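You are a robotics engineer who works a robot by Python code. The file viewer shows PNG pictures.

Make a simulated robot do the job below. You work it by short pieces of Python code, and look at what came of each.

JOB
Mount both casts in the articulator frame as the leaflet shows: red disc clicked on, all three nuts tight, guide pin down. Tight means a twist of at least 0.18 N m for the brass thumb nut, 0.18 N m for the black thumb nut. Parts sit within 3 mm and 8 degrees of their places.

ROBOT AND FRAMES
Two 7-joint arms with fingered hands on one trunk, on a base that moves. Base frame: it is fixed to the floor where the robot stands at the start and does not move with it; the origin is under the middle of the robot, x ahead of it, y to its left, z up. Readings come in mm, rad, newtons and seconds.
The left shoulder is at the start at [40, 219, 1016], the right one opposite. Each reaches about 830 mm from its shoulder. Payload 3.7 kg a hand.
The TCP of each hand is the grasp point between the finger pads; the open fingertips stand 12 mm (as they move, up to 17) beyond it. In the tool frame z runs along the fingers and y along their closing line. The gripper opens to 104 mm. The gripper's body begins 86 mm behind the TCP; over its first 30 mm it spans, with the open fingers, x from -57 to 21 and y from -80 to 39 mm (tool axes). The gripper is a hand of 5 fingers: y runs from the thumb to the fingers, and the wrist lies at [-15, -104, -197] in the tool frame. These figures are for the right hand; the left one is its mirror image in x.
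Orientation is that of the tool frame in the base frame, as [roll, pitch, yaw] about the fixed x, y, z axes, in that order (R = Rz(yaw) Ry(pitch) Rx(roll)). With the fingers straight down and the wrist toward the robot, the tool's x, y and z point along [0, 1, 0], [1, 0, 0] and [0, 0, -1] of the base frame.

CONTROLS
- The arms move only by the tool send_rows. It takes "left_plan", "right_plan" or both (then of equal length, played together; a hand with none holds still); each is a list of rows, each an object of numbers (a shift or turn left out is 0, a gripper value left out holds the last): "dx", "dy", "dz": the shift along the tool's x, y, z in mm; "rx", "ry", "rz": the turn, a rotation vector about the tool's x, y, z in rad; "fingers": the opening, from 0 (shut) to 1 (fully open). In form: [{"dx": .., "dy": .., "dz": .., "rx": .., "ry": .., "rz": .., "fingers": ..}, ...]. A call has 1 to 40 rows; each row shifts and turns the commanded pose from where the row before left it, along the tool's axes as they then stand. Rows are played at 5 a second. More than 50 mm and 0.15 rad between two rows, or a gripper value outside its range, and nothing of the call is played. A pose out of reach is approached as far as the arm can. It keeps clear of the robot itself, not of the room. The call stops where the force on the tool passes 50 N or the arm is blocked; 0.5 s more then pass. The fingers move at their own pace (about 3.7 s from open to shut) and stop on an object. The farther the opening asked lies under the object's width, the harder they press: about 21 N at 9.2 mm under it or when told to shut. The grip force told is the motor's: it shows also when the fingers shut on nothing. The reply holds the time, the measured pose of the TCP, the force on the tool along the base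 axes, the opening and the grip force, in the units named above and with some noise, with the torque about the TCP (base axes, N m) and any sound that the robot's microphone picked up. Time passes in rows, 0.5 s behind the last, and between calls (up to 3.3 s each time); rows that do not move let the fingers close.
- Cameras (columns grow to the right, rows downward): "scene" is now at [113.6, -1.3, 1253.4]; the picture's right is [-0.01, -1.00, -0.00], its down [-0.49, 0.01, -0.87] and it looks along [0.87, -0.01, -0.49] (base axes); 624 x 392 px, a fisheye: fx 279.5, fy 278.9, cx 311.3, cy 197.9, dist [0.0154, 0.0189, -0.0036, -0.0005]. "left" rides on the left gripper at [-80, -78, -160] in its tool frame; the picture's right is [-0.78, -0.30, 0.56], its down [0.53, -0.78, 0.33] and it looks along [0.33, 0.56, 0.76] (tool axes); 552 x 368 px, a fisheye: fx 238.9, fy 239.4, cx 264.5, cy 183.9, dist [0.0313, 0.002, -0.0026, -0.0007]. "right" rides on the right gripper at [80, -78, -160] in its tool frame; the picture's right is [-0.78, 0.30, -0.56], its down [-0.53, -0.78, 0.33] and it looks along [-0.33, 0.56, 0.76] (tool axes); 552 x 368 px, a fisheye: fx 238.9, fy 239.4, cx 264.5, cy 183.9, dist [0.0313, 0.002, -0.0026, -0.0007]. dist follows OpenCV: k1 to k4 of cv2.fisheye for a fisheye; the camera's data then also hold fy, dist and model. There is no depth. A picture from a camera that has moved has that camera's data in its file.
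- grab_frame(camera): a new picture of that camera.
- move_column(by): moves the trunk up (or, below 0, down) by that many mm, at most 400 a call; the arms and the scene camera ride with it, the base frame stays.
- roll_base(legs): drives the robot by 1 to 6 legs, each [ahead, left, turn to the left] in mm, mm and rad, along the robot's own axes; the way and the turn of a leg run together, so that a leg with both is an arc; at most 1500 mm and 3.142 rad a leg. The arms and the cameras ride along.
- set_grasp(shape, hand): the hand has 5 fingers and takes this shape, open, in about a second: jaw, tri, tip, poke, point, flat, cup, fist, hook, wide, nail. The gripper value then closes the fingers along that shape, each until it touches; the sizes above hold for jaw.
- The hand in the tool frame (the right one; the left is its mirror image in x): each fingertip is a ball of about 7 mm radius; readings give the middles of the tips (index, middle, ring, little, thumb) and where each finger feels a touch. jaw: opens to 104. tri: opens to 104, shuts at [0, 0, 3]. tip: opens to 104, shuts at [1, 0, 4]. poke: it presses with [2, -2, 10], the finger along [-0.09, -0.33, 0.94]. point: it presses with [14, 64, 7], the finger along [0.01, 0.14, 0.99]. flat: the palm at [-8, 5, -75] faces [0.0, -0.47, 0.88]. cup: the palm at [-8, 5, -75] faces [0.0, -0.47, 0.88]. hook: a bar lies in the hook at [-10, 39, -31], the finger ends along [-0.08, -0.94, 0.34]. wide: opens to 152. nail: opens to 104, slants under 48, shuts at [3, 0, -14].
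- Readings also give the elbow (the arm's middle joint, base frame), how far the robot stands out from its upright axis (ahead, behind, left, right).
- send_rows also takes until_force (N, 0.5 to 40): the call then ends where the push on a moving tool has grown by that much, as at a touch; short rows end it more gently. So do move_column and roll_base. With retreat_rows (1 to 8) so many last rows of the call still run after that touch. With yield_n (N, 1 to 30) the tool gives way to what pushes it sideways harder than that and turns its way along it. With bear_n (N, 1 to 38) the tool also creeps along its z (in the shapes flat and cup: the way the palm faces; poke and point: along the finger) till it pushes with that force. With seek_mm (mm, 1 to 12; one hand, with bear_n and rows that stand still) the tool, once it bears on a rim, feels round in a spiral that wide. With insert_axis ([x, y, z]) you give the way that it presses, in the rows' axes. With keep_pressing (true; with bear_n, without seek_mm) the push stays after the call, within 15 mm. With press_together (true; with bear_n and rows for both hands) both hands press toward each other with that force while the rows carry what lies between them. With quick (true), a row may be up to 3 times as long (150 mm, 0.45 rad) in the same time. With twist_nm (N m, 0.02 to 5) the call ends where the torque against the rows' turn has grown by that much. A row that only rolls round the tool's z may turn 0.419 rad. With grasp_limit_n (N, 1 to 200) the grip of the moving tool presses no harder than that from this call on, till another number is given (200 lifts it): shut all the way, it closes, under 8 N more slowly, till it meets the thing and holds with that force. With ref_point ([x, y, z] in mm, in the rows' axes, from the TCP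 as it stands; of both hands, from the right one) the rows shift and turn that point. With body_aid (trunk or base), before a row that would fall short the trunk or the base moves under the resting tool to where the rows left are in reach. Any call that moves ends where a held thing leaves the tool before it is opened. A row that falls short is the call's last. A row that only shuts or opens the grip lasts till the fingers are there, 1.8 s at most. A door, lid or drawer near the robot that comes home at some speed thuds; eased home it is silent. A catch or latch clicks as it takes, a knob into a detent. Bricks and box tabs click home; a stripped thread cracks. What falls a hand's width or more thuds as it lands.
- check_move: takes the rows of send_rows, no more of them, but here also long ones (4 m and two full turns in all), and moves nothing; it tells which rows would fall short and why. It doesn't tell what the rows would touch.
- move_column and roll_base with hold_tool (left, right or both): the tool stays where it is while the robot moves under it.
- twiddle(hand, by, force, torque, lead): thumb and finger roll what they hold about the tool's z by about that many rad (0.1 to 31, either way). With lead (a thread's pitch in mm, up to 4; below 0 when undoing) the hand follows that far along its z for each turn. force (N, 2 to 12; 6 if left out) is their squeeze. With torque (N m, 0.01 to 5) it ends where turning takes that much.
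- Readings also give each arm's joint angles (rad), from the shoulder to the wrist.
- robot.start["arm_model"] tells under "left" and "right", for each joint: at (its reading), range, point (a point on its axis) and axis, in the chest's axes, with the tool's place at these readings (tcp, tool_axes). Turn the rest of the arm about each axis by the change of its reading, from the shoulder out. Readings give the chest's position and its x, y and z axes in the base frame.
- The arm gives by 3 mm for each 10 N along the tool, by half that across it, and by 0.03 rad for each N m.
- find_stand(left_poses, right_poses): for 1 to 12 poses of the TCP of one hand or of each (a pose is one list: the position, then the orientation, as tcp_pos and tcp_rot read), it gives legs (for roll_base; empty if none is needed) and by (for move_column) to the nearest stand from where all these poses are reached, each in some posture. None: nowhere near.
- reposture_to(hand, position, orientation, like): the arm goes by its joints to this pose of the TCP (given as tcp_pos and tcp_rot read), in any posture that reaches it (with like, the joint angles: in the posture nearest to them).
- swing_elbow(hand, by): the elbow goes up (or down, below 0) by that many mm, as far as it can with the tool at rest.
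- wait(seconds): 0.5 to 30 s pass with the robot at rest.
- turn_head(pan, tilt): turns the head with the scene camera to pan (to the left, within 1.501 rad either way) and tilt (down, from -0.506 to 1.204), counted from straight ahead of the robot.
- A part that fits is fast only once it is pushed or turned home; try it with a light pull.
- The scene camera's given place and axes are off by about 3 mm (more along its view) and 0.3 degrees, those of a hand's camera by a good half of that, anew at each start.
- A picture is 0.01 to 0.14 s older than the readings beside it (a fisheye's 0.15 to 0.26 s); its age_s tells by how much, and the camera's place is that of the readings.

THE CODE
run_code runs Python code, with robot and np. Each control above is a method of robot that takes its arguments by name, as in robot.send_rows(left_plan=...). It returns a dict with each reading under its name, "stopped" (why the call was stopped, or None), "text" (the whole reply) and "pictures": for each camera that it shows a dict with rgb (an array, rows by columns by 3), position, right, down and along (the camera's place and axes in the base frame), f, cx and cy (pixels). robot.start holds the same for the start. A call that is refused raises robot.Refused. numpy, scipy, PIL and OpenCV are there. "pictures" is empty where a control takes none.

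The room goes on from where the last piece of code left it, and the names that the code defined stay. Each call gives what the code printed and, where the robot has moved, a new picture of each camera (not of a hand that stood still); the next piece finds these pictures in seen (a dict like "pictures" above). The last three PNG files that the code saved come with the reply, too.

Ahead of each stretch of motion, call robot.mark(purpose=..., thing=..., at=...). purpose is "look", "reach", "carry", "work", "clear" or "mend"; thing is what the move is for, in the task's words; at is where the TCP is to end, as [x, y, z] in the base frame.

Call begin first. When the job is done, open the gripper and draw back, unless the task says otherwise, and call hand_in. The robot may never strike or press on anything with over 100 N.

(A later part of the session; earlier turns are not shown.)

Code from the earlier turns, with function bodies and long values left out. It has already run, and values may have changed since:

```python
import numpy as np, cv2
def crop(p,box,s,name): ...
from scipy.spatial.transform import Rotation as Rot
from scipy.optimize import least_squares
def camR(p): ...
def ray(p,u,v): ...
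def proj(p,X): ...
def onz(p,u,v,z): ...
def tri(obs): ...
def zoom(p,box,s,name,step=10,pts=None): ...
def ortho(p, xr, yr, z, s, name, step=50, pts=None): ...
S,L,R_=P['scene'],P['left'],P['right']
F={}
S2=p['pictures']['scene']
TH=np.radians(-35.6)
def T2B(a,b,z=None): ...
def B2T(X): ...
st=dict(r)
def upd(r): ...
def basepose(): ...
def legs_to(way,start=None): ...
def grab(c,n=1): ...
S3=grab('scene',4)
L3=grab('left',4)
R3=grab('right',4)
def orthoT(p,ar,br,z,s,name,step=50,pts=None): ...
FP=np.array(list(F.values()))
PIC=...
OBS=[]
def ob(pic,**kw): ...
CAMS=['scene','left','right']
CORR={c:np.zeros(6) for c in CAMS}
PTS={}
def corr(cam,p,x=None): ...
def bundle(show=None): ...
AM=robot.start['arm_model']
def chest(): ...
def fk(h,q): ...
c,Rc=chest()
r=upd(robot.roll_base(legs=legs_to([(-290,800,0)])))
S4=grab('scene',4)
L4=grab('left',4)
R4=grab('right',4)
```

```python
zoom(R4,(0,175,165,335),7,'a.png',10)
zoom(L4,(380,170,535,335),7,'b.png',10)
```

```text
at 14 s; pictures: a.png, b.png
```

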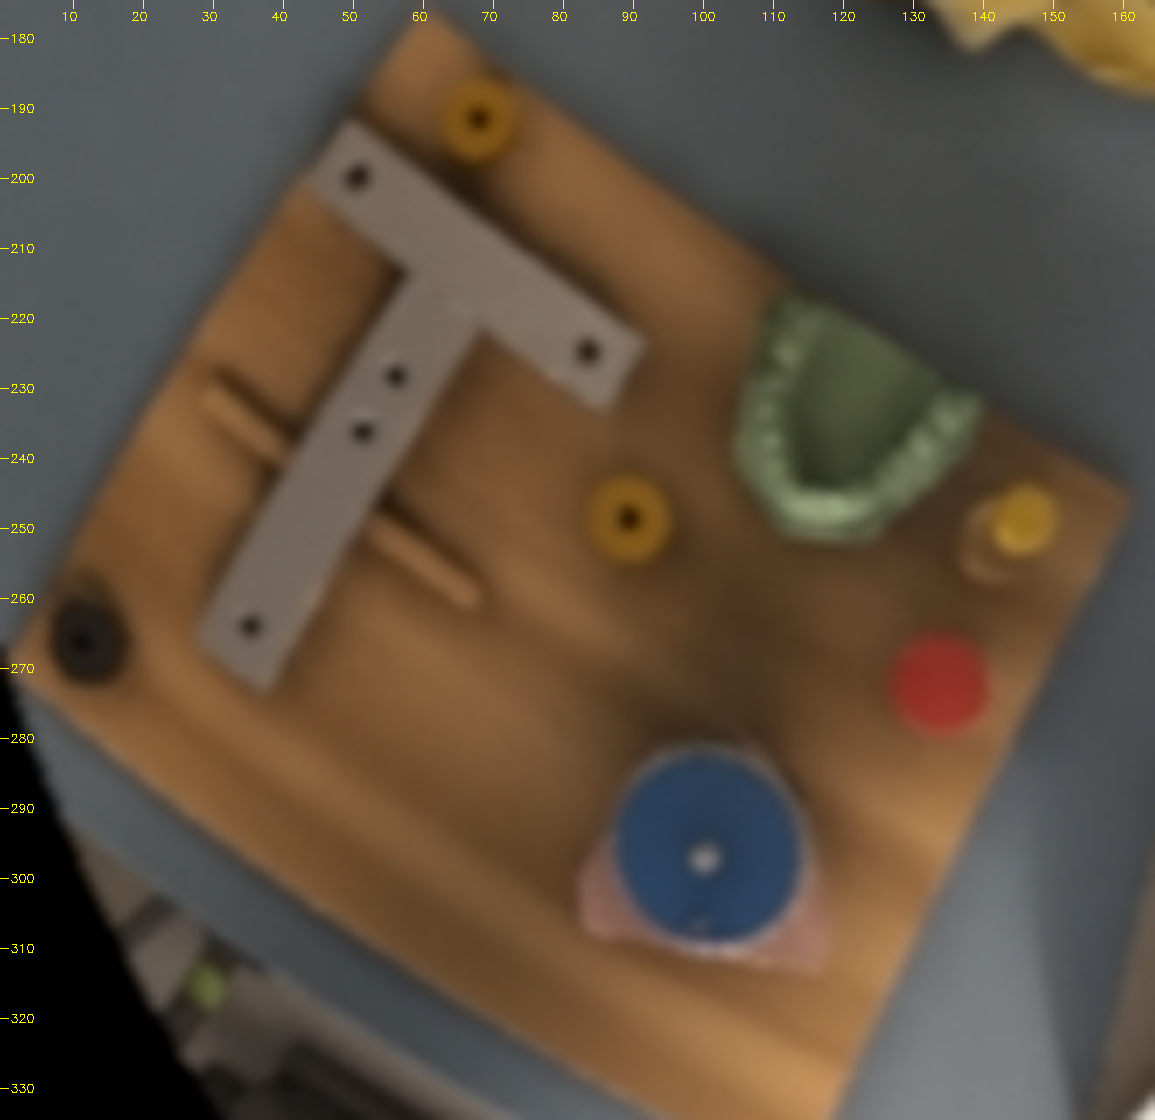

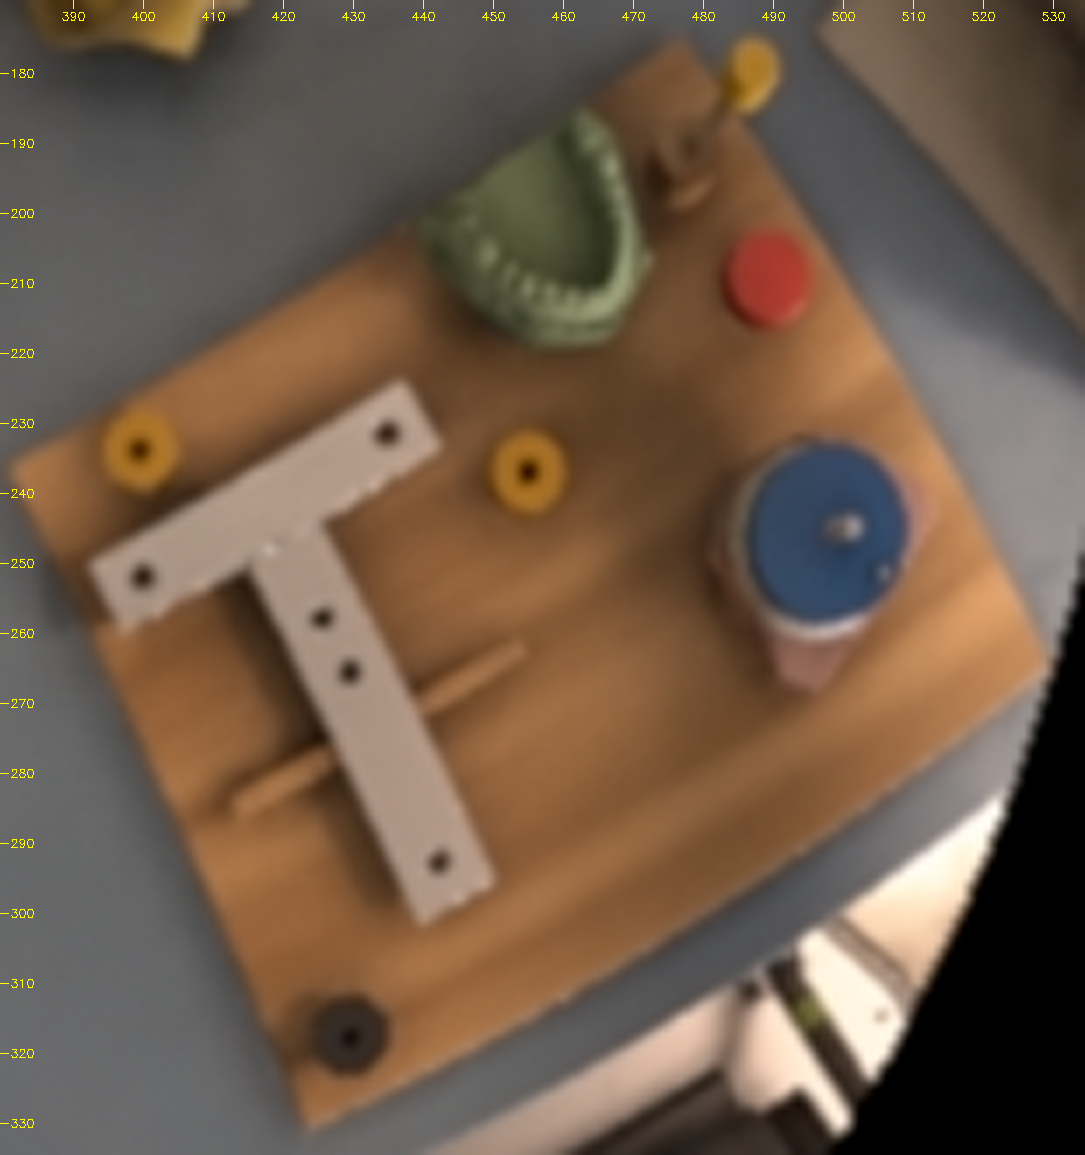

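```python
def blob(p,u,v,rad=2.6,sign=-1):
    g=p['rgb'].astype(float).mean(2)
    for it in range(2):
        yy,xx=np.mgrid[int(v-rad):int(v+rad)+2,int(u-rad):int(u+rad)+2]; m=(xx-u)**2+(yy-v)**2<=rad**2
        x,y,val=xx[m],yy[m],g[yy[m],xx[m]]
        s=least_squares(lambda q:q[0]+q[1]*np.exp(-((x-q[2])**2+(y-q[3])**2)/(2*q[4]**2))-val,[np.median(val),sign*np.ptp(val),u,v,rad/2.2])
        if np.hypot(s.x[2]-u,s.x[3]-v)>rad*.6: return (u,v)
        u,v=s.x[2:4]
    return (round(float(u),2),round(float(v),2))
def zp(box,s,X,Y): return (box[0]+X/s-.5,box[1]+Y/s-.5)
def obz(pic,box,s,dark=(),rad=2.6,**kw):
    d={n:zp(box,s,*xy) for n,xy in kw.items()}
    for n in d:
        if n in dark: d[n]=blob(PIC[pic][1],*d[n],rad=rad)
    ob(pic,**d)
HO=['tL','tR','tP','tS','tG','nut1','nut2','blk']
obz('S4',(240,155),8,HO,tL=(236,400),tR=(553,404),tP=(383,513),tS=(378,569),tG=(360,785),nut1=(313,319),nut2=(678,517),blk=(167,921),disc=(1047,508),knob=(1059,168),upC=(954,664),upS=(964,612),upP=(989,709),bFL=(73,1035),bBL=(188,303),bBR=(1094,316))
obz('R4',(0,175),7,HO,tL=(357,177),tR=(588,352),tP=(396,376),tS=(363,431),tG=(251,627),nut1=(478,119),nut2=(629,519),blk=(82,641),disc=(939,683),knob=(1025,521),upC=(708,843),upS=(705,859),upP=(700,924),bBR=(1134,494))
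obz('L4',(380,170),7,HO,tL=(143,577),tR=(387,433),tP=(322,618),tS=(349,671),tG=(439,862),nut1=(140,450),nut2=(529,471),blk=(351,1037),disc=(771,278),knob=(752,75),upC=(827,532),upS=(853,526),upP=(886,573),bFL=(310,1133),bBL=(8,467),bBR=(683,35))
for o in list(OBS):
    if o[0] in('S3','L3') and o[1] in HO: ob(o[0],**{o[1]:blob(PIC[o[0]][1],o[2],o[3],2.3)})
bundle()
orthoT(corr('right',R4),(20,320),(620,940),930,3.5,'a.png',20)
orthoT(corr('left',L4),(20,320),(620,940),930,3.5,'b.png',20)
orthoT(corr('scene',S4),(20,320),(620,940),930,3.5,'c.png',20);
```

```text
scene [ 2.17  0.37 -3.66] [-0.1  -0.02  0.07]
left [1.23 0.92 0.78] [-0.14  0.14  0.07]
right [ 0.39 -0.29 -0.28] [-0.05  0.12  0.03]
postL [530.16 263.8  989.74] sd [0.98 0.91 1.52] err {'S': 0.1, 'L': 0.2, 'R': 0.2, 'L3': 0.3, 'R3': 0.3}
postR [530.16 168.08 989.39] sd [0.96 0.87 1.55] err {'S': 0.3, 'L': 0.5, 'R': 0.1, 'L3': 0.3, 'R3': 0.1}
pinL [468.27 232.12 902.39] sd [0.95 0.96 1.62] err {'S': 0.4, 'L': 0.3, 'R': 0.2, 'L3': 0.7, 'R3': 0.1}
pinR [468.64 200.09 902.48] sd [0.94 0.94 1.65] err {'S': 0.6, 'L': 0.2, 'R': 0.2, 'L3': 0.7, 'R3': 0.2}
snap [398.68 216.33 900.79] sd [0.91 0.97 1.58] err {'S': 0.8, 'L': 0.3, 'R': 0.2, 'L3': 0.7, 'R3': 0.1}
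studL [ 531.41  264.36 1009.54] sd [1.29 0.92 1.64] err {'S': 0.4, 'L': 0.1, 'R': 0.1}
studR [ 530.4   168.41 1010.95] sd [1.12 0.87 1.57] err {'S': 0.3, 'L': 0.1, 'R': 0.1}
disc [204.84 666.15 895.61] sd [1.12 1.17 1.64] err {'S3': 0.4, 'L3': 0.3, 'S4': 0.2, 'R4': 0.3, 'L4': 0.3}
knob [252.87 671.75 991.74] sd [1.03 1.09 1.51] err {'S3': 0.2, 'L3': 0.6, 'S4': 0.1, 'R4': 0.1, 'L4': 0.4}
upS [125.15 707.   955.58] sd [1.07 1.11 1.49] err {'S3': 0.2, 'L3': 0.4, 'S4': 0.7, 'R4': 0.1, 'L4': 0.3}
upC [126.18 707.55 931.46] sd [1.1  1.14 1.52] err {'S3': 0.1, 'L3': 0.2, 'S4': 0.5, 'R4': 0.6, 'L4': 0.2}
tL [235.12 911.1  907.86] sd [1.19 1.19 1.76] err {'S4': 0.1, 'R4': 0.1, 'L4': 0.2, 'S3': 0.3, 'L3': 0.2}
tR [234.42 814.91 907.37] sd [1.15 1.18 1.76] err {'S4': 0.2, 'R4': 0.1, 'L4': 0.3, 'S3': 0.4}
tP [192.62 863.46 908.1 ] sd [1.15 1.18 1.69] err {'S4': 0.2, 'R4': 0.1, 'L4': 0.4, 'S3': 0.5, 'L3': 0.2}
tS [172.28 863.53 908.05] sd [1.15 1.18 1.66] err {'S4': 0.1, 'R4': 0.2, 'L4': 0.3, 'S3': 0.2, 'L3': 0.3}
tG [101.79 863.93 907.63] sd [1.14 1.19 1.63] err {'S4': 0.1, 'R4': 0.0, 'L4': 0.3, 'S3': 0.4, 'L3': 0.3}
nut1 [275.46 891.68 899.52] sd [1.21 1.2  1.82] err {'S4': 0.0, 'R4': 0.1, 'L4': 0.3, 'S3': 0.4, 'L3': 0.2}
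nut2 [197.97 777.81 900.01] sd [1.13 1.17 1.64] err {'S4': 0.1, 'R4': 0.2, 'L4': 0.2, 'S3': 0.2, 'L3': 0.1}
blk [ 62.32 912.96 901.32] sd [1.16 1.23 1.66] err {'S4': 0.3, 'R4': 0.1, 'L4': 0.2, 'S3': 0.2, 'L3': 0.4}
upP [105.63 700.33 942.02] sd [1.1  1.16 1.75] err {'S4': 0.2, 'R4': 0.2, 'L4': 0.3}
bFL [ 35.15 937.72 886.21] sd [1.28 1.28 2.19] err {'S4': 0.2, 'L4': 0.3}
bBL [296.37 936.57 883.79] sd [1.51 1.34 2.53] err {'S4': 0.1, 'L4': 0.1}
bBR [294.41 636.54 883.51] sd [1.19 1.42 2.34] err {'S4': 0.0, 'R4': 0.3, 'L4': 0.4}
at 14 s; pictures: a.png, b.png, c.png
```

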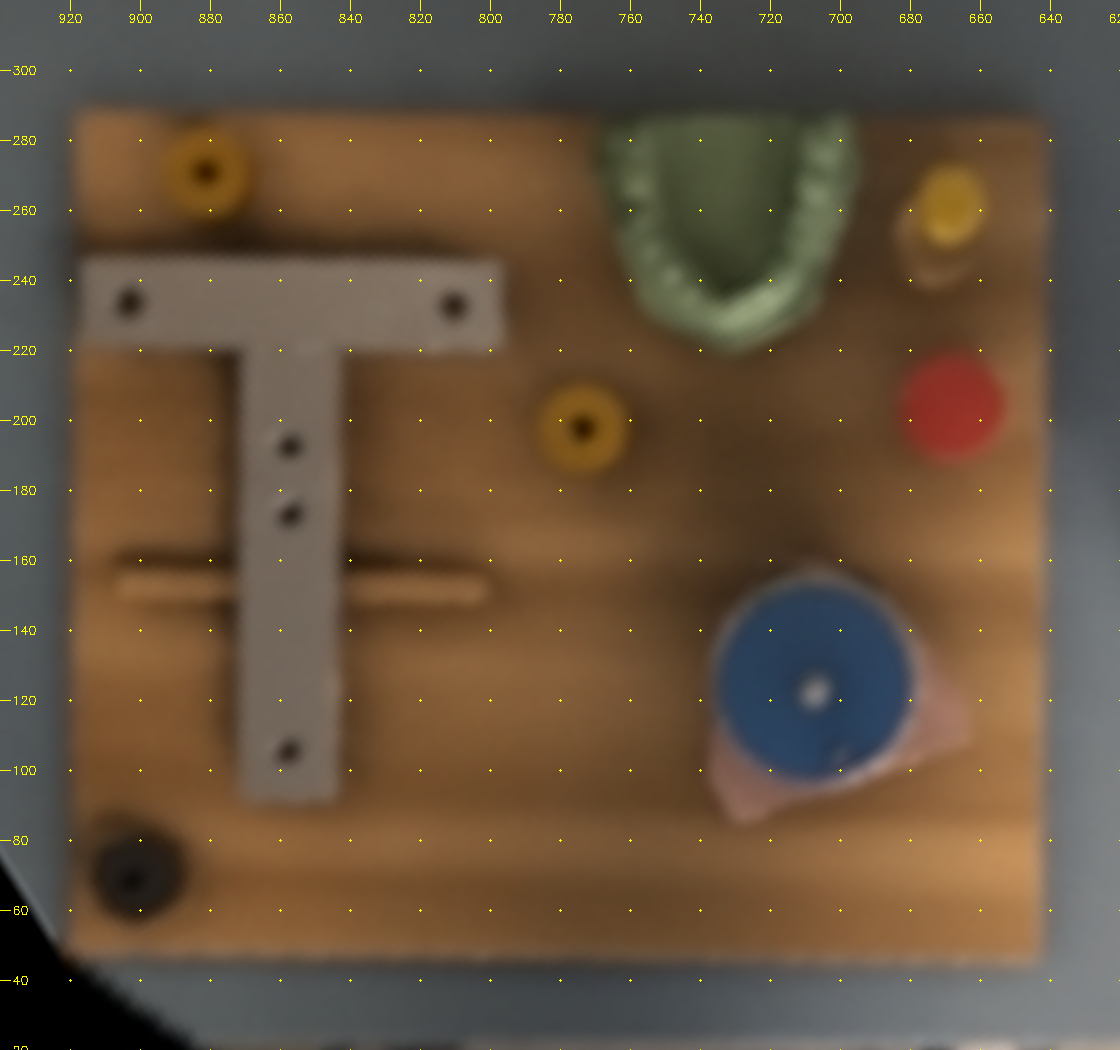

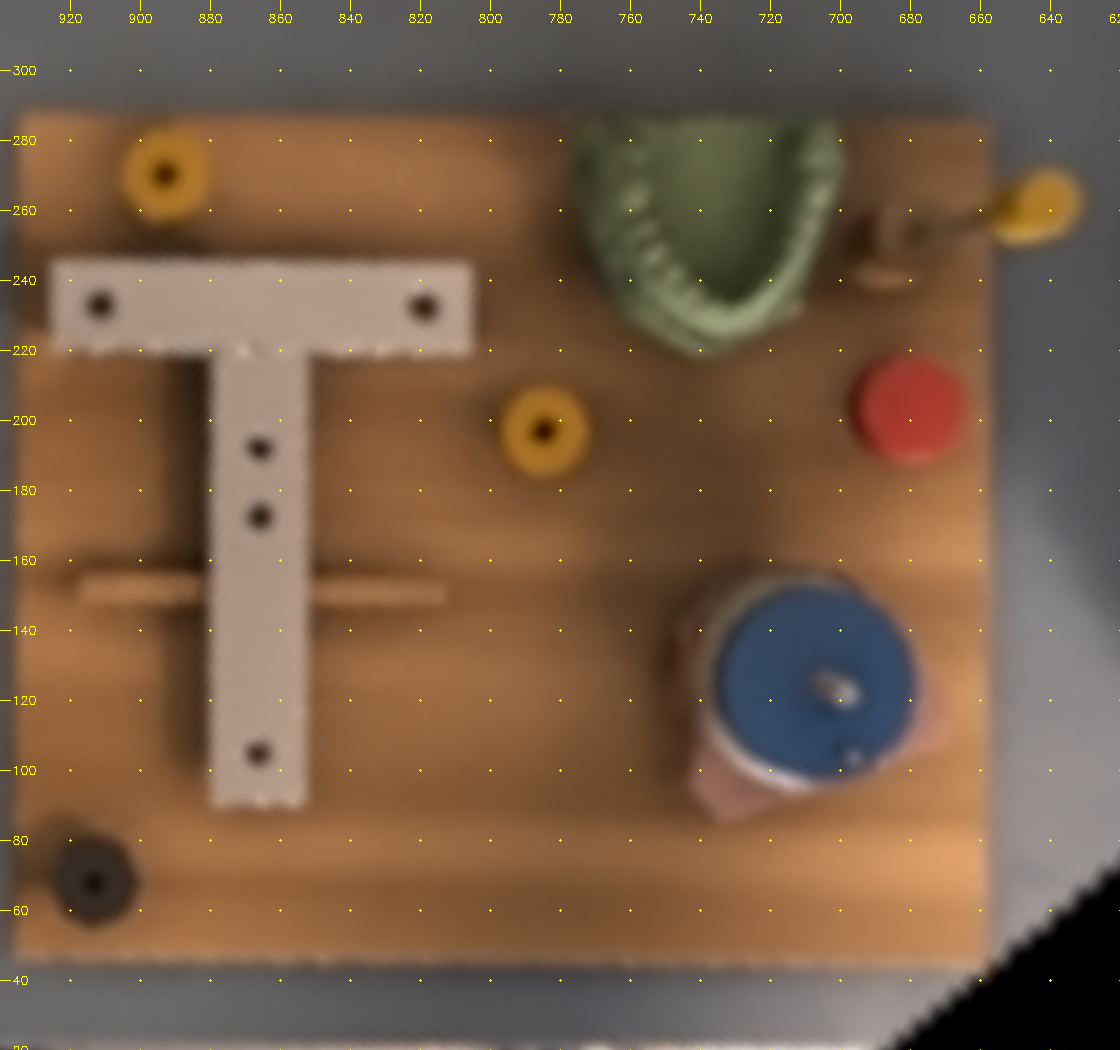

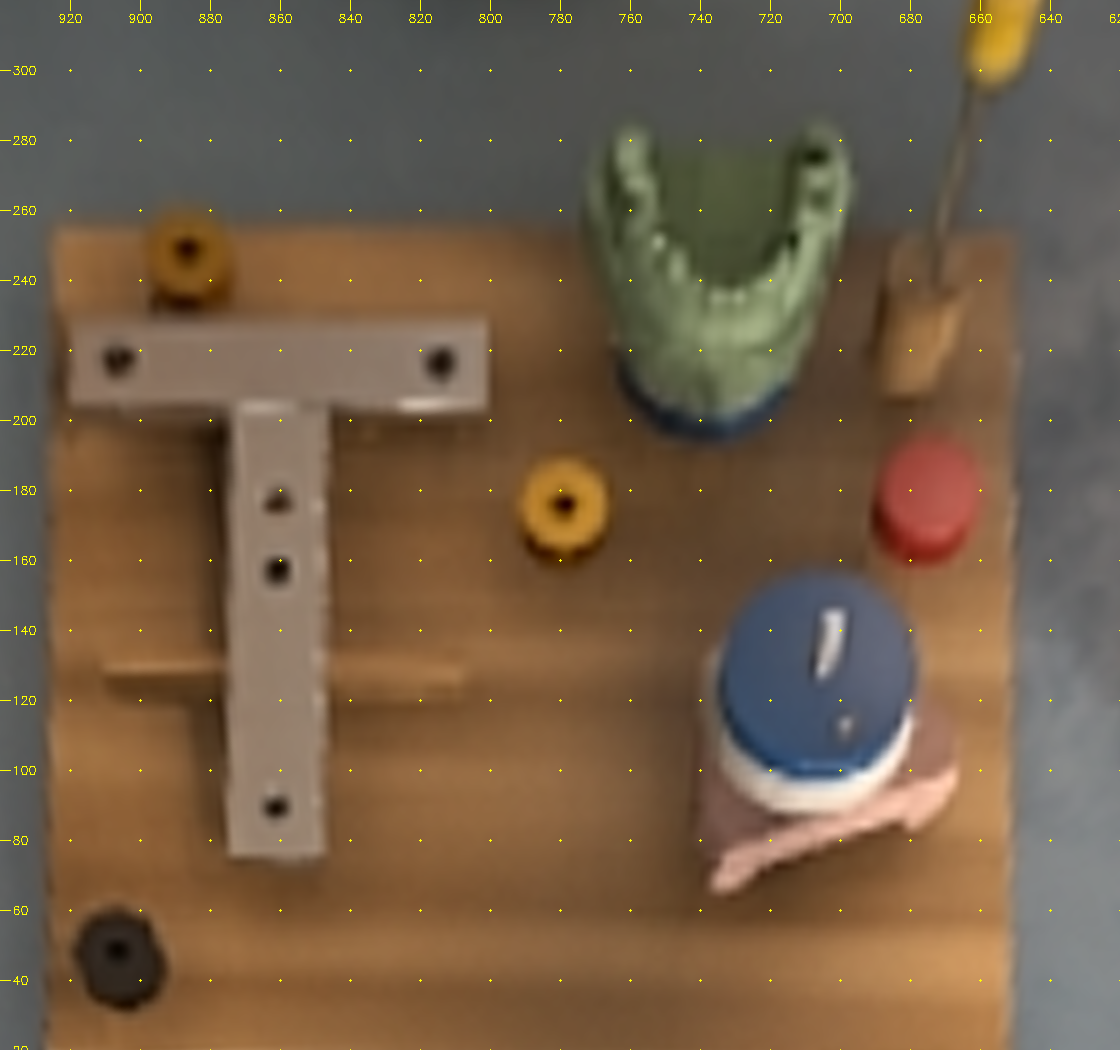

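```python
RT=Rot.from_euler('z',TH).as_matrix()
def RY(psi,tx=0,ty=0):
    return (Rot.from_euler('xyz',[np.pi,0,TH+np.radians(psi)+np.pi/2])*Rot.from_rotvec(np.radians([tx,ty,0]))).as_matrix()
def pose(h): return np.array(st[h+'_tcp_pos'],float),Rot.from_euler('xyz',st[h+'_tcp_rot']).as_matrix()
def yawT(Rm):
    y=RT.T@Rm[:,1]; return np.degrees(np.arctan2(y[1],y[0]))
def show(h,r=None):
    p,Rm=pose(h); ps=yawT(Rm); tl=np.degrees(Rot.from_matrix(RY(ps).T@Rm).as_rotvec())
    print(h,'T',B2T(p),'yaw %.2f'%ps,'tilt',tl[:2],'F',RT.T@np.array(st[h+'_wrist_force']),'M',RT.T@np.array(st[h+'_torque']),'open',st[h+'_opening'],'grip',st[h+'_grasp_force'],'\n   q',st[h+'_joint angles'],'elbow',B2T(st[h+'_elbow']).round())
    if r is not None:
        ex={k:v for k,v in r.items() if k not in robot.start and k!='text'}
        print('   stopped:',r['stopped'],'t',r.get('time'),ex)
def dense(h,way,start=None):
    p,Rm=pose(h) if start is None else start; Ps=[p];Qs=[Rot.from_matrix(Rm).as_quat()];Fs=[np.nan];ts=[0.]
    for w in way:
        q=T2B(*w[0]); R2=Rm if w[1] is None else w[1]; v=w[2] if len(w)>2 and w[2] else 180; f=w[3] if len(w)>3 else np.nan
        rv=Rot.from_matrix(Rm.T@R2).as_rotvec(); T=max(np.linalg.norm(q-p)/v,np.linalg.norm(rv)/.62,.02); n=max(2,int(T/.02))
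        for i in range(1,n+1):
            Ps.append(p+(q-p)*i/n); qq=(Rot.from_matrix(Rm)*Rot.from_rotvec(rv*i/n)).as_quat(); Qs.append(qq if qq@Qs[-1]>0 else -qq); Fs.append(f); ts.append(ts[-1]+T/n)
        p,Rm=q,R2
    ts=np.array(ts); t=np.arange(-.5,ts[-1]+.5,.01); D=np.hstack([Ps,Qs]); D=np.stack([np.interp(t,ts,D[:,i]) for i in range(7)],1)
    from scipy.ndimage import uniform_filter1d
    D=uniform_filter1d(D,41,axis=0,mode='nearest'); m=(t>=-.215)&(t<=ts[-1]+.215)
    Fi=np.array(Fs)[np.clip(np.searchsorted(ts,t),1,len(ts)-1)]
    return D[m],Fi[m]
def mkrows(D,Fi,n=None):
    n=n or int(np.ceil(len(D)/20)); idx=np.linspace(0,len(D)-1,n+1).round().astype(int); rows=[]
    for i,j in zip(idx[:-1],idx[1:]):
        R0=Rot.from_quat(D[i,3:]); d=R0.inv().apply(D[j,:3]-D[i,:3]); rv=(R0.inv()*Rot.from_quat(D[j,3:])).as_rotvec()
        row=dict(zip(['dx','dy','dz','rx','ry','rz'],map(float,np.r_[d,rv])))
        if not np.isnan(Fi[j]): row['fingers']=float(Fi[j])
        rows.append(row)
    return rows
def plan(left=None,right=None):
    ds={h:dense(h,w) for h,w in (('left',left),('right',right)) if w}; n=max(int(np.ceil(len(d[0])/20)) for d in ds.values())
    return {h+'_plan':mkrows(*d,n) for h,d in ds.items()}
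def chk(left=None,right=None):
    pl=plan(left,right); t=robot.check_move(**pl)['text']; print(len(list(pl.values())[0]),'rows:',[l for l in t.split('\n') if 'fingertips' not in l]); return t.startswith('every row')
def go(left=None,right=None,check=True,**kw):
    pl=plan(left,right)
    if check:
        t=robot.check_move(**pl)['text']
        if not t.startswith('every row'): raise Exception(t)
    r=upd(robot.send_rows(**pl,**kw))
    for h,w in (('left',left),('right',right)):
        if w: show(h,r)
    return r
def ik(h,X,Rm,stand,sw,q0,cz=1215):
    # stand=(a,b,heading deg); sw: swivel, 0=elbow down, 90=out
    Rc=Rot.from_euler('z',TH+np.radians(stand[2])).as_matrix(); c=T2B(stand[0],stand[1],cz-3)+Rc@[6,0,0]; sg=1 if h=='left' else -1
    pt=Rc.T@(T2B(*X)-c); Rt=Rc.T@Rm
    def f(q):
        p,R_,pts=fk(h,q); return np.r_[(p-pt)/100,Rot.from_matrix(Rt.T@R_).as_rotvec(),np.radians(swivel(h,pts)-sw)]
    s=least_squares(f,q0); pts=fk(h,s.x)[2]
    return s.x,s.cost,[B2T(c+Rc@p) for p in pts[[1,3,5]]]
def swivel(h,pts):
    sg=1 if h=='left' else -1; ax=pts[5]-pts[1]; ax/=np.linalg.norm(ax); dn=np.array([0,0,-1.])+ax*ax[2]; dn/=np.linalg.norm(dn); out=np.cross(ax,dn)*sg; e=pts[3]-pts[1]
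    return np.degrees(np.arctan2(e@out,e@dn))
for h in ('left','right'): show(h); print(swivel(h,fk(h,st[h+'_joint angles'])[2]))
for sw in (40,65,90,110):
    q=np.array(st['right_joint angles'])
    for ps in (0,-35,-70):
        q,c,pts=ik('right',(205,666,897),RY(ps),(-296,801,0),sw,q); print(sw,ps,q,round(c,4),pts[1].round(),pts[2].round())
chk(right=[((200,690,1180),RY(-50)),((200,666,1040),RY(-70)),((205,666,897),None,80)])
```

```text
left T [ 260.16  987.88 1353.1 ] yaw 0.89 tilt [ 0.26 -0.06] F [-0.24 -1.03  0.  ] M [0.03 0.01 0.02] open 103.6 grip 0.1 
   q [1.932, 0.415, -0.925, 1.18, 1.101, -1.93, 0.593] elbow [  14. 1140. 1331.]
58.92274955268108
right T [ 264.94  620.62 1309.3 ] yaw 0.83 tilt [0.09 0.06] F [0.49 0.35 0.  ] M [-0.02 -0.   -0.03] open 103.5 grip 0.0 
   q [1.906, 0.552, -1.072, 1.34, -1.915, 1.819, -2.464] elbow [  15.  437. 1317.]
67.04807695074408
40 0 [ 0.56  0.44 -0.66  1.94 -2.86  1.59 -2.4 ] 0.0 [-84. 458. 973.] [ 100.  651. 1094.]
40 -35 [ 0.66  0.31 -0.81  1.83 -3.09  1.93 -1.84] 0.0 [-52. 498. 980.] [ 111.  714. 1094.]
40 -70 [ 0.79  0.17 -0.87  1.57 -3.09  2.22 -1.33] 0.0 [ -19.  542. 1000.] [ 155.  759. 1094.]
65 0 [ 0.87  0.66 -1.1   1.94 -2.65  1.44 -2.06] 0.0 [ -47.  401. 1051.] [ 100.  651. 1094.]
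65 -35 [ 0.97  0.49 -1.22  1.83 -2.72  1.85 -1.48] 0.0 [ -10.  449. 1056.] [ 111.  714. 1094.]
65 -70 [ 1.06  0.32 -1.25  1.57 -2.58  2.12 -0.96] 0.0 [  18.  501. 1067.] [ 155.  759. 1094.]
90 0 [ 1.31  0.73 -1.65  1.94 -2.49  1.24 -1.74] 0.0 [ -12.  385. 1147.] [ 100.  651. 1094.]
90 -35 [ 1.35  0.53 -1.69  1.83 -2.41  1.65 -1.17] 0.0 [  24.  439. 1148.] [ 111.  714. 1094.]
90 -70 [ 1.37  0.35 -1.68  1.57 -2.17  1.9  -0.7 ] 0.0 [  46.  492. 1149.] [ 155.  759. 1094.]
110 0 [ 1.65  0.65 -2.08  1.94 -2.41  1.05 -1.49] 0.0 [  11.  404. 1225.] [ 101.  651. 1094.]
110 -35 [ 1.63  0.45 -2.05  1.83 -2.22  1.44 -0.98] 0.0 [  41.  459. 1223.] [ 111.  714. 1094.]
110 -70 [ 1.61  0.28 -2.01  1.57 -1.91  1.67 -0.59] 0.0 [  57.  511. 1216.] [ 155.  759. 1094.]
23 rows: ['every row is in reach']
at 14 s; pictures: scene
```

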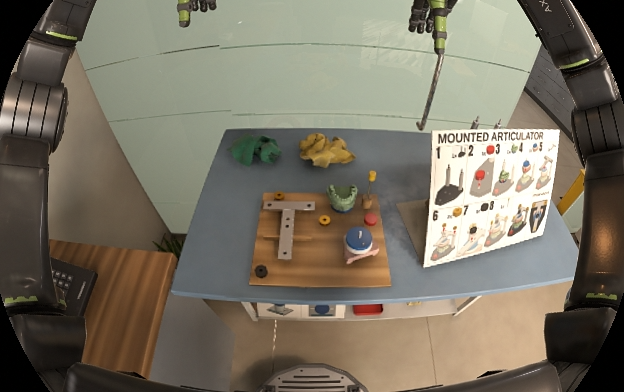

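```python
robot.mark(purpose="reach",thing="red disc",at=T2B(205,666,897).tolist())
r=upd(robot.set_grasp(shape='tri',hand='right'))
r=go(right=[((205,722,1215),RY(-45),200,.45),((190,715,1120),RY(-62),200,.45),((190,690,1030),None,150,.45)])
print(r['right_fingertips'])
R5=grab('right',4); S5=grab('scene',2); L5=grab('left',2); PIC['R5']=('right',R5)
zoom(R5,(0,0,552,368),2.3,'a.png',50,proj(corr('right',R5),np.array(list(PTS.values()))))
```

```text
right T [ 188.56  690.03 1032.  ] yaw -61.79 tilt [-0.32  0.17] F [-0.71 -0.38 -0.5 ] M [ 0.01  0.03 -0.01] open 46.5 grip 0.0 
   q [2.04, 0.262, -2.103, 1.761, -1.597, 1.623, -0.677] elbow [  30.  522. 1347.]
   stopped: None t 19.4 {"right joints allow a turn about the tool's z of": [4.189, -1.92]}
[[9.2, 30.5, 4.0], [-9.0, 31.0, 3.8], [-24.5, -7.5, -54.6], [-36.6, -7.8, -62.6], [-0.4, -30.4, 3.4]]
at 19 s; pictures: scene, right, a.png
```

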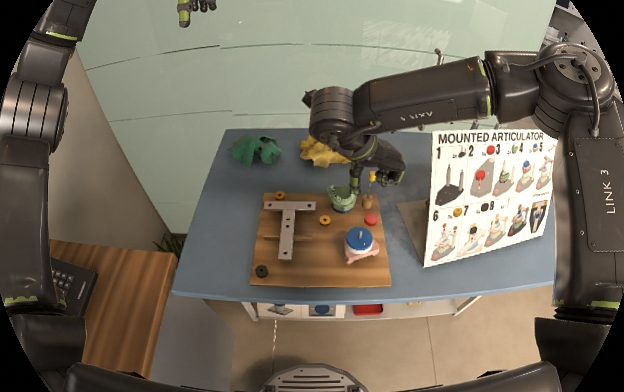

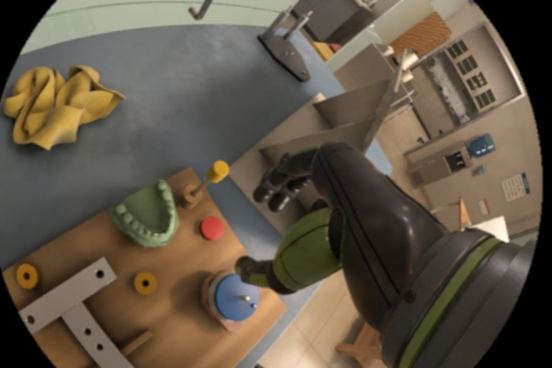

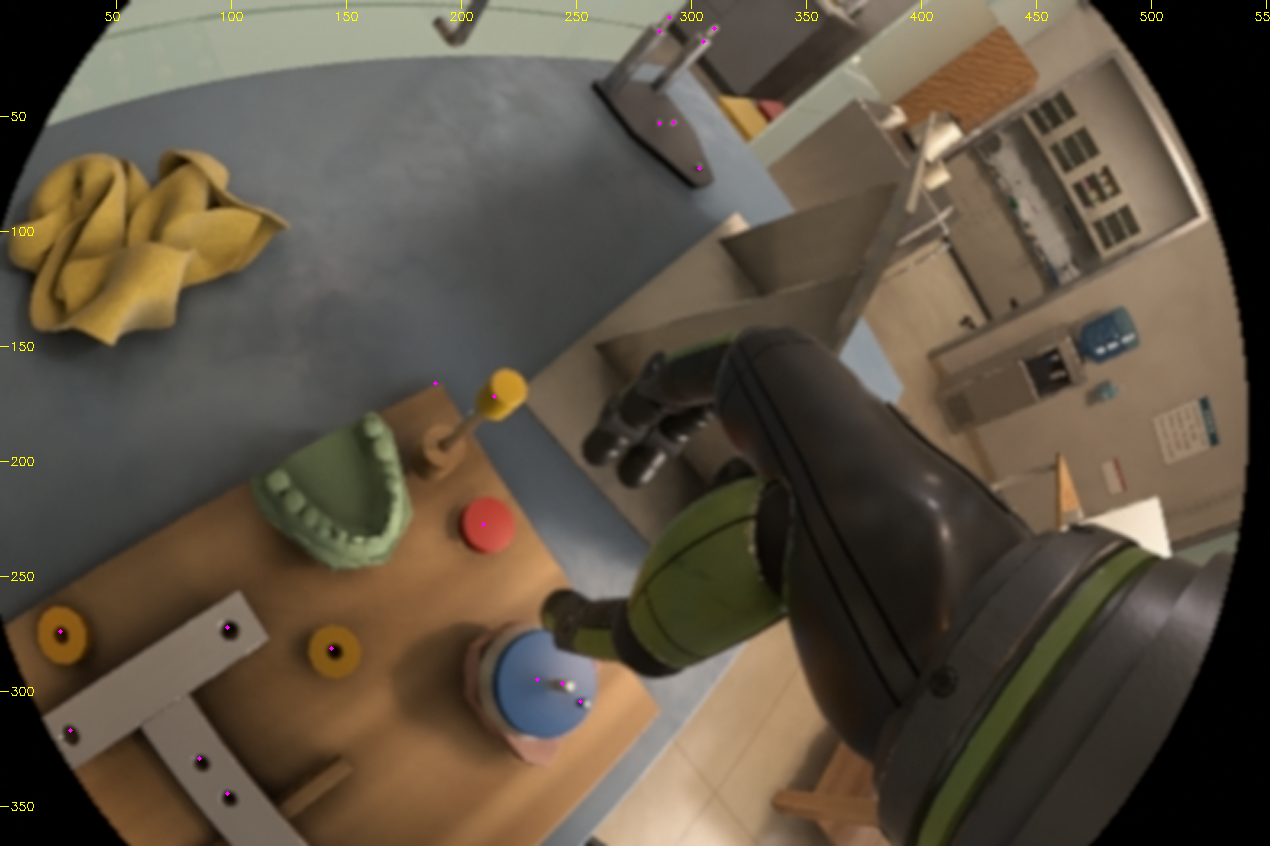

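```python
def auto(pic,names,rad=None,sign=-1,off=(0,0)):
    c,p=PIC[pic]; q=corr(c,p)
    for n in names:
        uv=proj(q,PTS[n])+off; d=np.linalg.norm(PTS[n]-q['position']); rr=rad or max(2.6,7*p['f']/d)
        b=blob(p,uv[0],uv[1],rr,sign)
        print(n,np.array(b)-uv+off,end='; ')
        if tuple(b)!=tuple(uv): ob(pic,**{n:b})
    print()
auto('R5',['tL','tR','tP','tS','nut1','nut2'],off=(1,1))
zoom(R5,(100,150,270,340),6,'a.png',10)
zoom(R5,(250,0,330,90),10,'b.png',10)
```

```text
tL [0.73 2.4 ]; tR [1.24 1.9 ]; tP [1.38 2.42]; tS [1.33 2.37]; nut1 [0.46 1.9 ]; nut2 [1.66 1.55];
at 19 s; pictures: a.png, b.png
```

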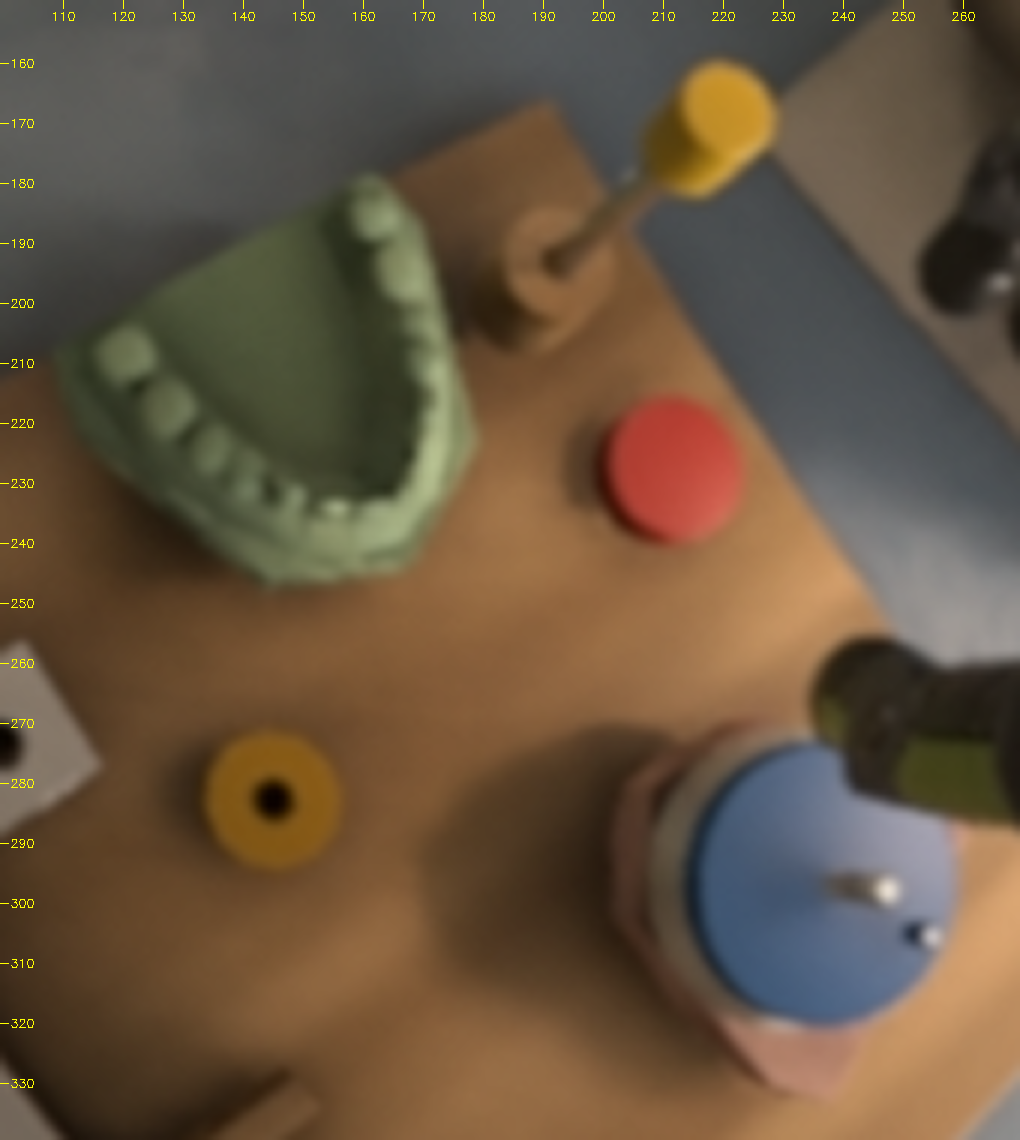

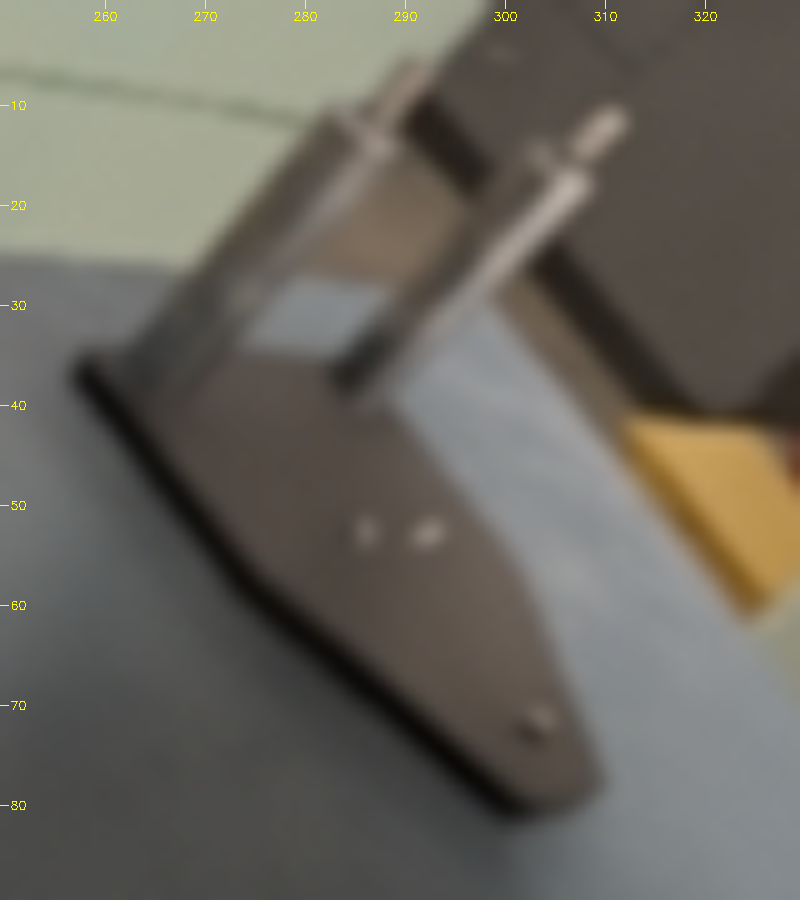

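```python
obz('R5',(100,150),6,disc=(677,469),knob=(711,130),upC=(829,882),upS=(888,890),upP=(933,937),bBR=(550,97),hold=(556,262),molL=(126,354),molR=(374,216))
obz('R5',(250,0),10,postL=(360,130),postR=(557,168),snap=(542,714),studL=(417,70),studR=(617,117))
obz('S4',(240,155),8,hold=(1024,343),molL=(735,252),molR=(908,250))
obz('L4',(380,170),7,hold=(688,149))
bundle()
orthoT(corr('right',R5),(170,300),(640,800),915,7,'a.png',10)
orthoT(corr('right',R5),(170,300),(640,800),897,7,'b.png',10);
```

```text
scene [ 1.6  -0.12 -5.86] [-0.11 -0.03  0.1 ]
left [ 0.13  1.62 -0.95] [-0.17  0.17  0.11]
right [-0.18  0.2   0.25] [-0.13  0.01  0.16]
postL [530.47 264.4  988.3 ] sd [0.69 0.61 1.3 ] err {'S': 0.7, 'L': 0.3, 'R': 0.1, 'L3': 0.4, 'R3': 0.6, 'R5': 0.2}
postR [529.9  168.1  988.58] sd [0.7  0.6  1.33] err {'S': 0.8, 'L': 0.3, 'R': 0.2, 'L3': 0.3, 'R3': 0.4, 'R5': 0.4}
pinL [467.65 232.38 901.72] sd [0.76 0.65 1.46] err {'S': 0.6, 'L': 0.2, 'R': 0.3, 'L3': 0.7, 'R3': 0.4}
pinR [467.95 200.24 901.87] sd [0.74 0.64 1.47] err {'S': 0.5, 'L': 0.3, 'R': 0.2, 'L3': 0.7, 'R3': 0.5}
snap [398.03 216.62 900.38] sd [0.63 0.65 1.36] err {'S': 0.7, 'L': 0.3, 'R': 0.2, 'L3': 0.6, 'R3': 0.4, 'R5': 1.1}
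studL [ 530.73  264.17 1009.42] sd [0.74 0.63 1.28] err {'S': 0.5, 'L': 0.2, 'R': 0.3, 'R5': 0.3}
studR [ 529.12  167.78 1011.51] sd [0.78 0.61 1.31] err {'S': 0.5, 'L': 0.3, 'R': 0.5, 'R5': 0.4}
disc [202.73 666.77 899.47] sd [0.66 0.69 1.38] err {'S3': 0.8, 'L3': 0.4, 'S4': 0.1, 'R4': 0.8, 'L4': 0.4, 'R5': 0.5}
knob [250.7  672.31 995.29] sd [0.59 0.66 1.25] err {'S3': 0.3, 'L3': 0.9, 'S4': 0.3, 'R4': 0.5, 'L4': 0.6, 'R5': 0.6}
upS [123.46 707.81 958.8 ] sd [0.69 0.66 1.25] err {'S3': 0.5, 'L3': 0.7, 'S4': 0.5, 'R4': 0.7, 'L4': 0.5, 'R5': 0.5}
upC [123.87 707.93 935.87] sd [0.71 0.67 1.28] err {'S3': 0.5, 'L3': 0.7, 'S4': 0.2, 'R4': 1.6, 'L4': 0.6, 'R5': 0.8}
tL [233.19 911.06 911.29] sd [0.79 0.74 1.56] err {'S4': 0.2, 'R4': 0.5, 'L4': 0.5, 'S3': 0.3, 'L3': 0.4, 'R5': 0.2}
tR [232.33 815.38 910.91] sd [0.69 0.68 1.56] err {'S4': 0.1, 'R4': 0.4, 'L4': 0.5, 'S3': 0.6, 'R5': 0.2}
tP [190.84 863.75 911.48] sd [0.72 0.71 1.47] err {'S4': 0.1, 'R4': 0.4, 'L4': 0.6, 'S3': 0.7, 'L3': 0.2, 'R5': 0.3}
tS [170.74 863.98 911.18] sd [0.73 0.72 1.43] err {'S4': 0.1, 'R4': 0.4, 'L4': 0.5, 'S3': 0.4, 'L3': 0.3, 'R5': 0.2}
tG [100.33 864.27 910.87] sd [0.81 0.77 1.49] err {'S4': 0.1, 'R4': 0.6, 'L4': 0.6, 'S3': 0.5, 'L3': 0.4}
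nut1 [273.31 891.65 903.06] sd [0.81 0.71 1.64] err {'S4': 0.2, 'R4': 0.5, 'L4': 0.6, 'S3': 0.5, 'L3': 0.3, 'R5': 0.1}
nut2 [196.21 778.47 903.18] sd [0.68 0.67 1.42] err {'S4': 0.2, 'R4': 0.5, 'L4': 0.4, 'S3': 0.4, 'L3': 0.2, 'R5': 0.1}
blk [ 60.99 913.22 904.54] sd [0.84 0.83 1.53] err {'S4': 0.3, 'R4': 0.6, 'L4': 0.5, 'S3': 0.3, 'L3': 0.4}
upP [104.   701.3  945.54] sd [0.75 0.68 1.36] err {'S4': 0.3, 'R4': 0.8, 'L4': 0.3, 'R5': 0.4}
bFL [ 33.74 937.86 889.71] sd [0.98 0.91 2.08] err {'S4': 0.1, 'L4': 0.5}
bBL [294.21 936.53 887.46] sd [1.25 0.95 2.39] err {'S4': 0.2, 'L4': 0.3}
bBR [291.49 637.68 889.3 ] sd [0.65 1.03 2.02] err {'S4': 0.6, 'R4': 0.7, 'L4': 0.4, 'R5': 0.6}
hold [253.64 671.43 916.23] sd [0.67 0.93 1.86] err {'R5': 0.3, 'S4': 0.3, 'L4': 0.9}
molL [276.49 760.17 931.91] sd [0.69 0.79 1.98] err {'R5': 0.1, 'S4': 0.1}
molR [276.53 706.7  933.6 ] sd [0.65 0.92 1.91] err {'R5': 0.2, 'S4': 0.1}
at 19 s; pictures: a.png, b.png
```

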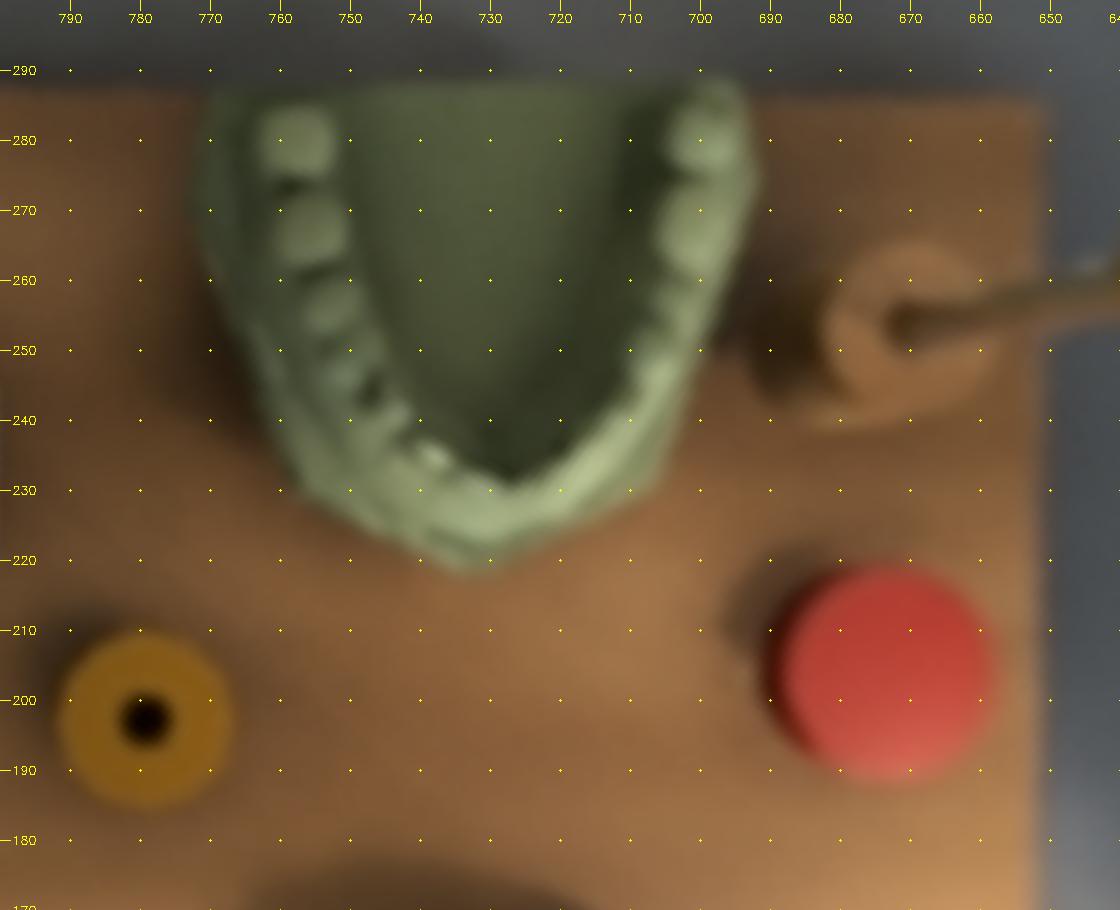

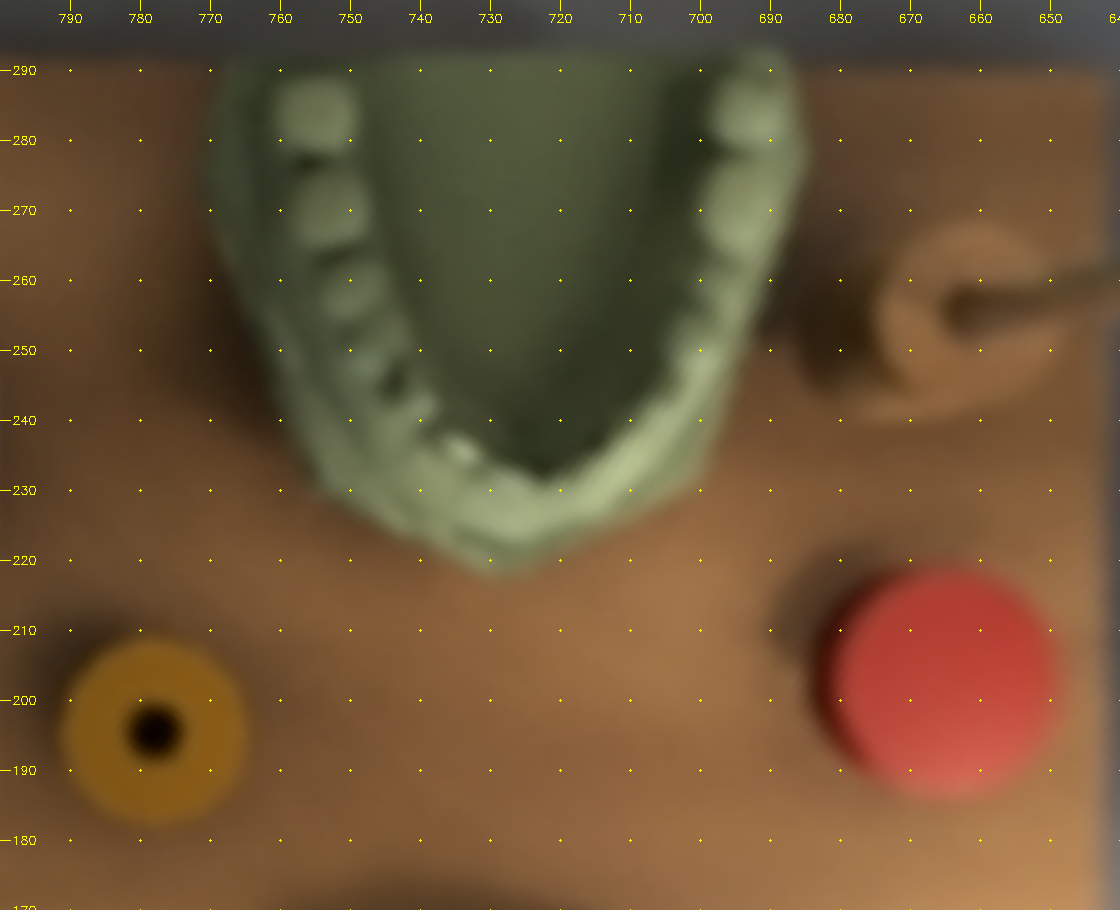

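```python
for i in range(3):
    p=grab('right'); print(p['position'],p['along']*100,p['right']*100)
p0,Rm=pose('right'); print(Rm.T@(p['position']-p0), (Rm.T@camR(p)*100))
r=go(right=[((195,672,975),RY(-62),120),((203,666.7,918),None,90)])
R6=grab('right',4); PIC['R6']=('right',R6)
p0,Rm=pose('right'); print(Rm.T@(R6['position']-p0), (Rm.T@camR(R6)*100))
tips=np.array(r['right_fingertips'])@Rm.T+p0
zoom(R6,(0,0,552,368),2.3,'a.png',50,proj(corr('right',R6),np.vstack([np.array(list(PTS.values())),tips])))
orthoT(corr('right',R6),(150,260),(610,730),898,8,'b.png',10);
```

```text
[ 823.9  627.8 1191.7] [-40.24 -51.33 -75.81] [-80.71 -19.19  55.84]
[ 823.9  627.8 1191.7] [-40.24 -51.33 -75.81] [-80.71 -19.19  55.84]
[ 823.9  627.8 1191.7] [-40.24 -51.33 -75.81] [-80.71 -19.19  55.84]
[  81.81  -78.73 -159.9 ] [[-77.4  -53.71 -33.52]
 [ 29.73 -77.58  55.66]
 [-55.9   33.12  76.01]]
right T [201.5  669.04 916.2 ] yaw -62.14 tilt [ 0.26 -0.11] F [0.09 1.42 0.6 ] M [ 0.   -0.02  0.03] open 46.5 grip 0.0 
   q [1.815, 0.26, -2.229, 1.691, -1.789, 1.475, -0.604] elbow [  54.  525. 1279.]
   stopped: None t 21.5 {"right joints allow a turn about the tool's z of": [4.189, -1.745]}
[  80.64  -75.62 -160.52] [[-77.65 -53.29 -33.62]
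 [ 29.46 -77.87  55.39]
 [-55.7   33.11  76.17]]
at 21 s; pictures: scene, right, a.png, b.png
```

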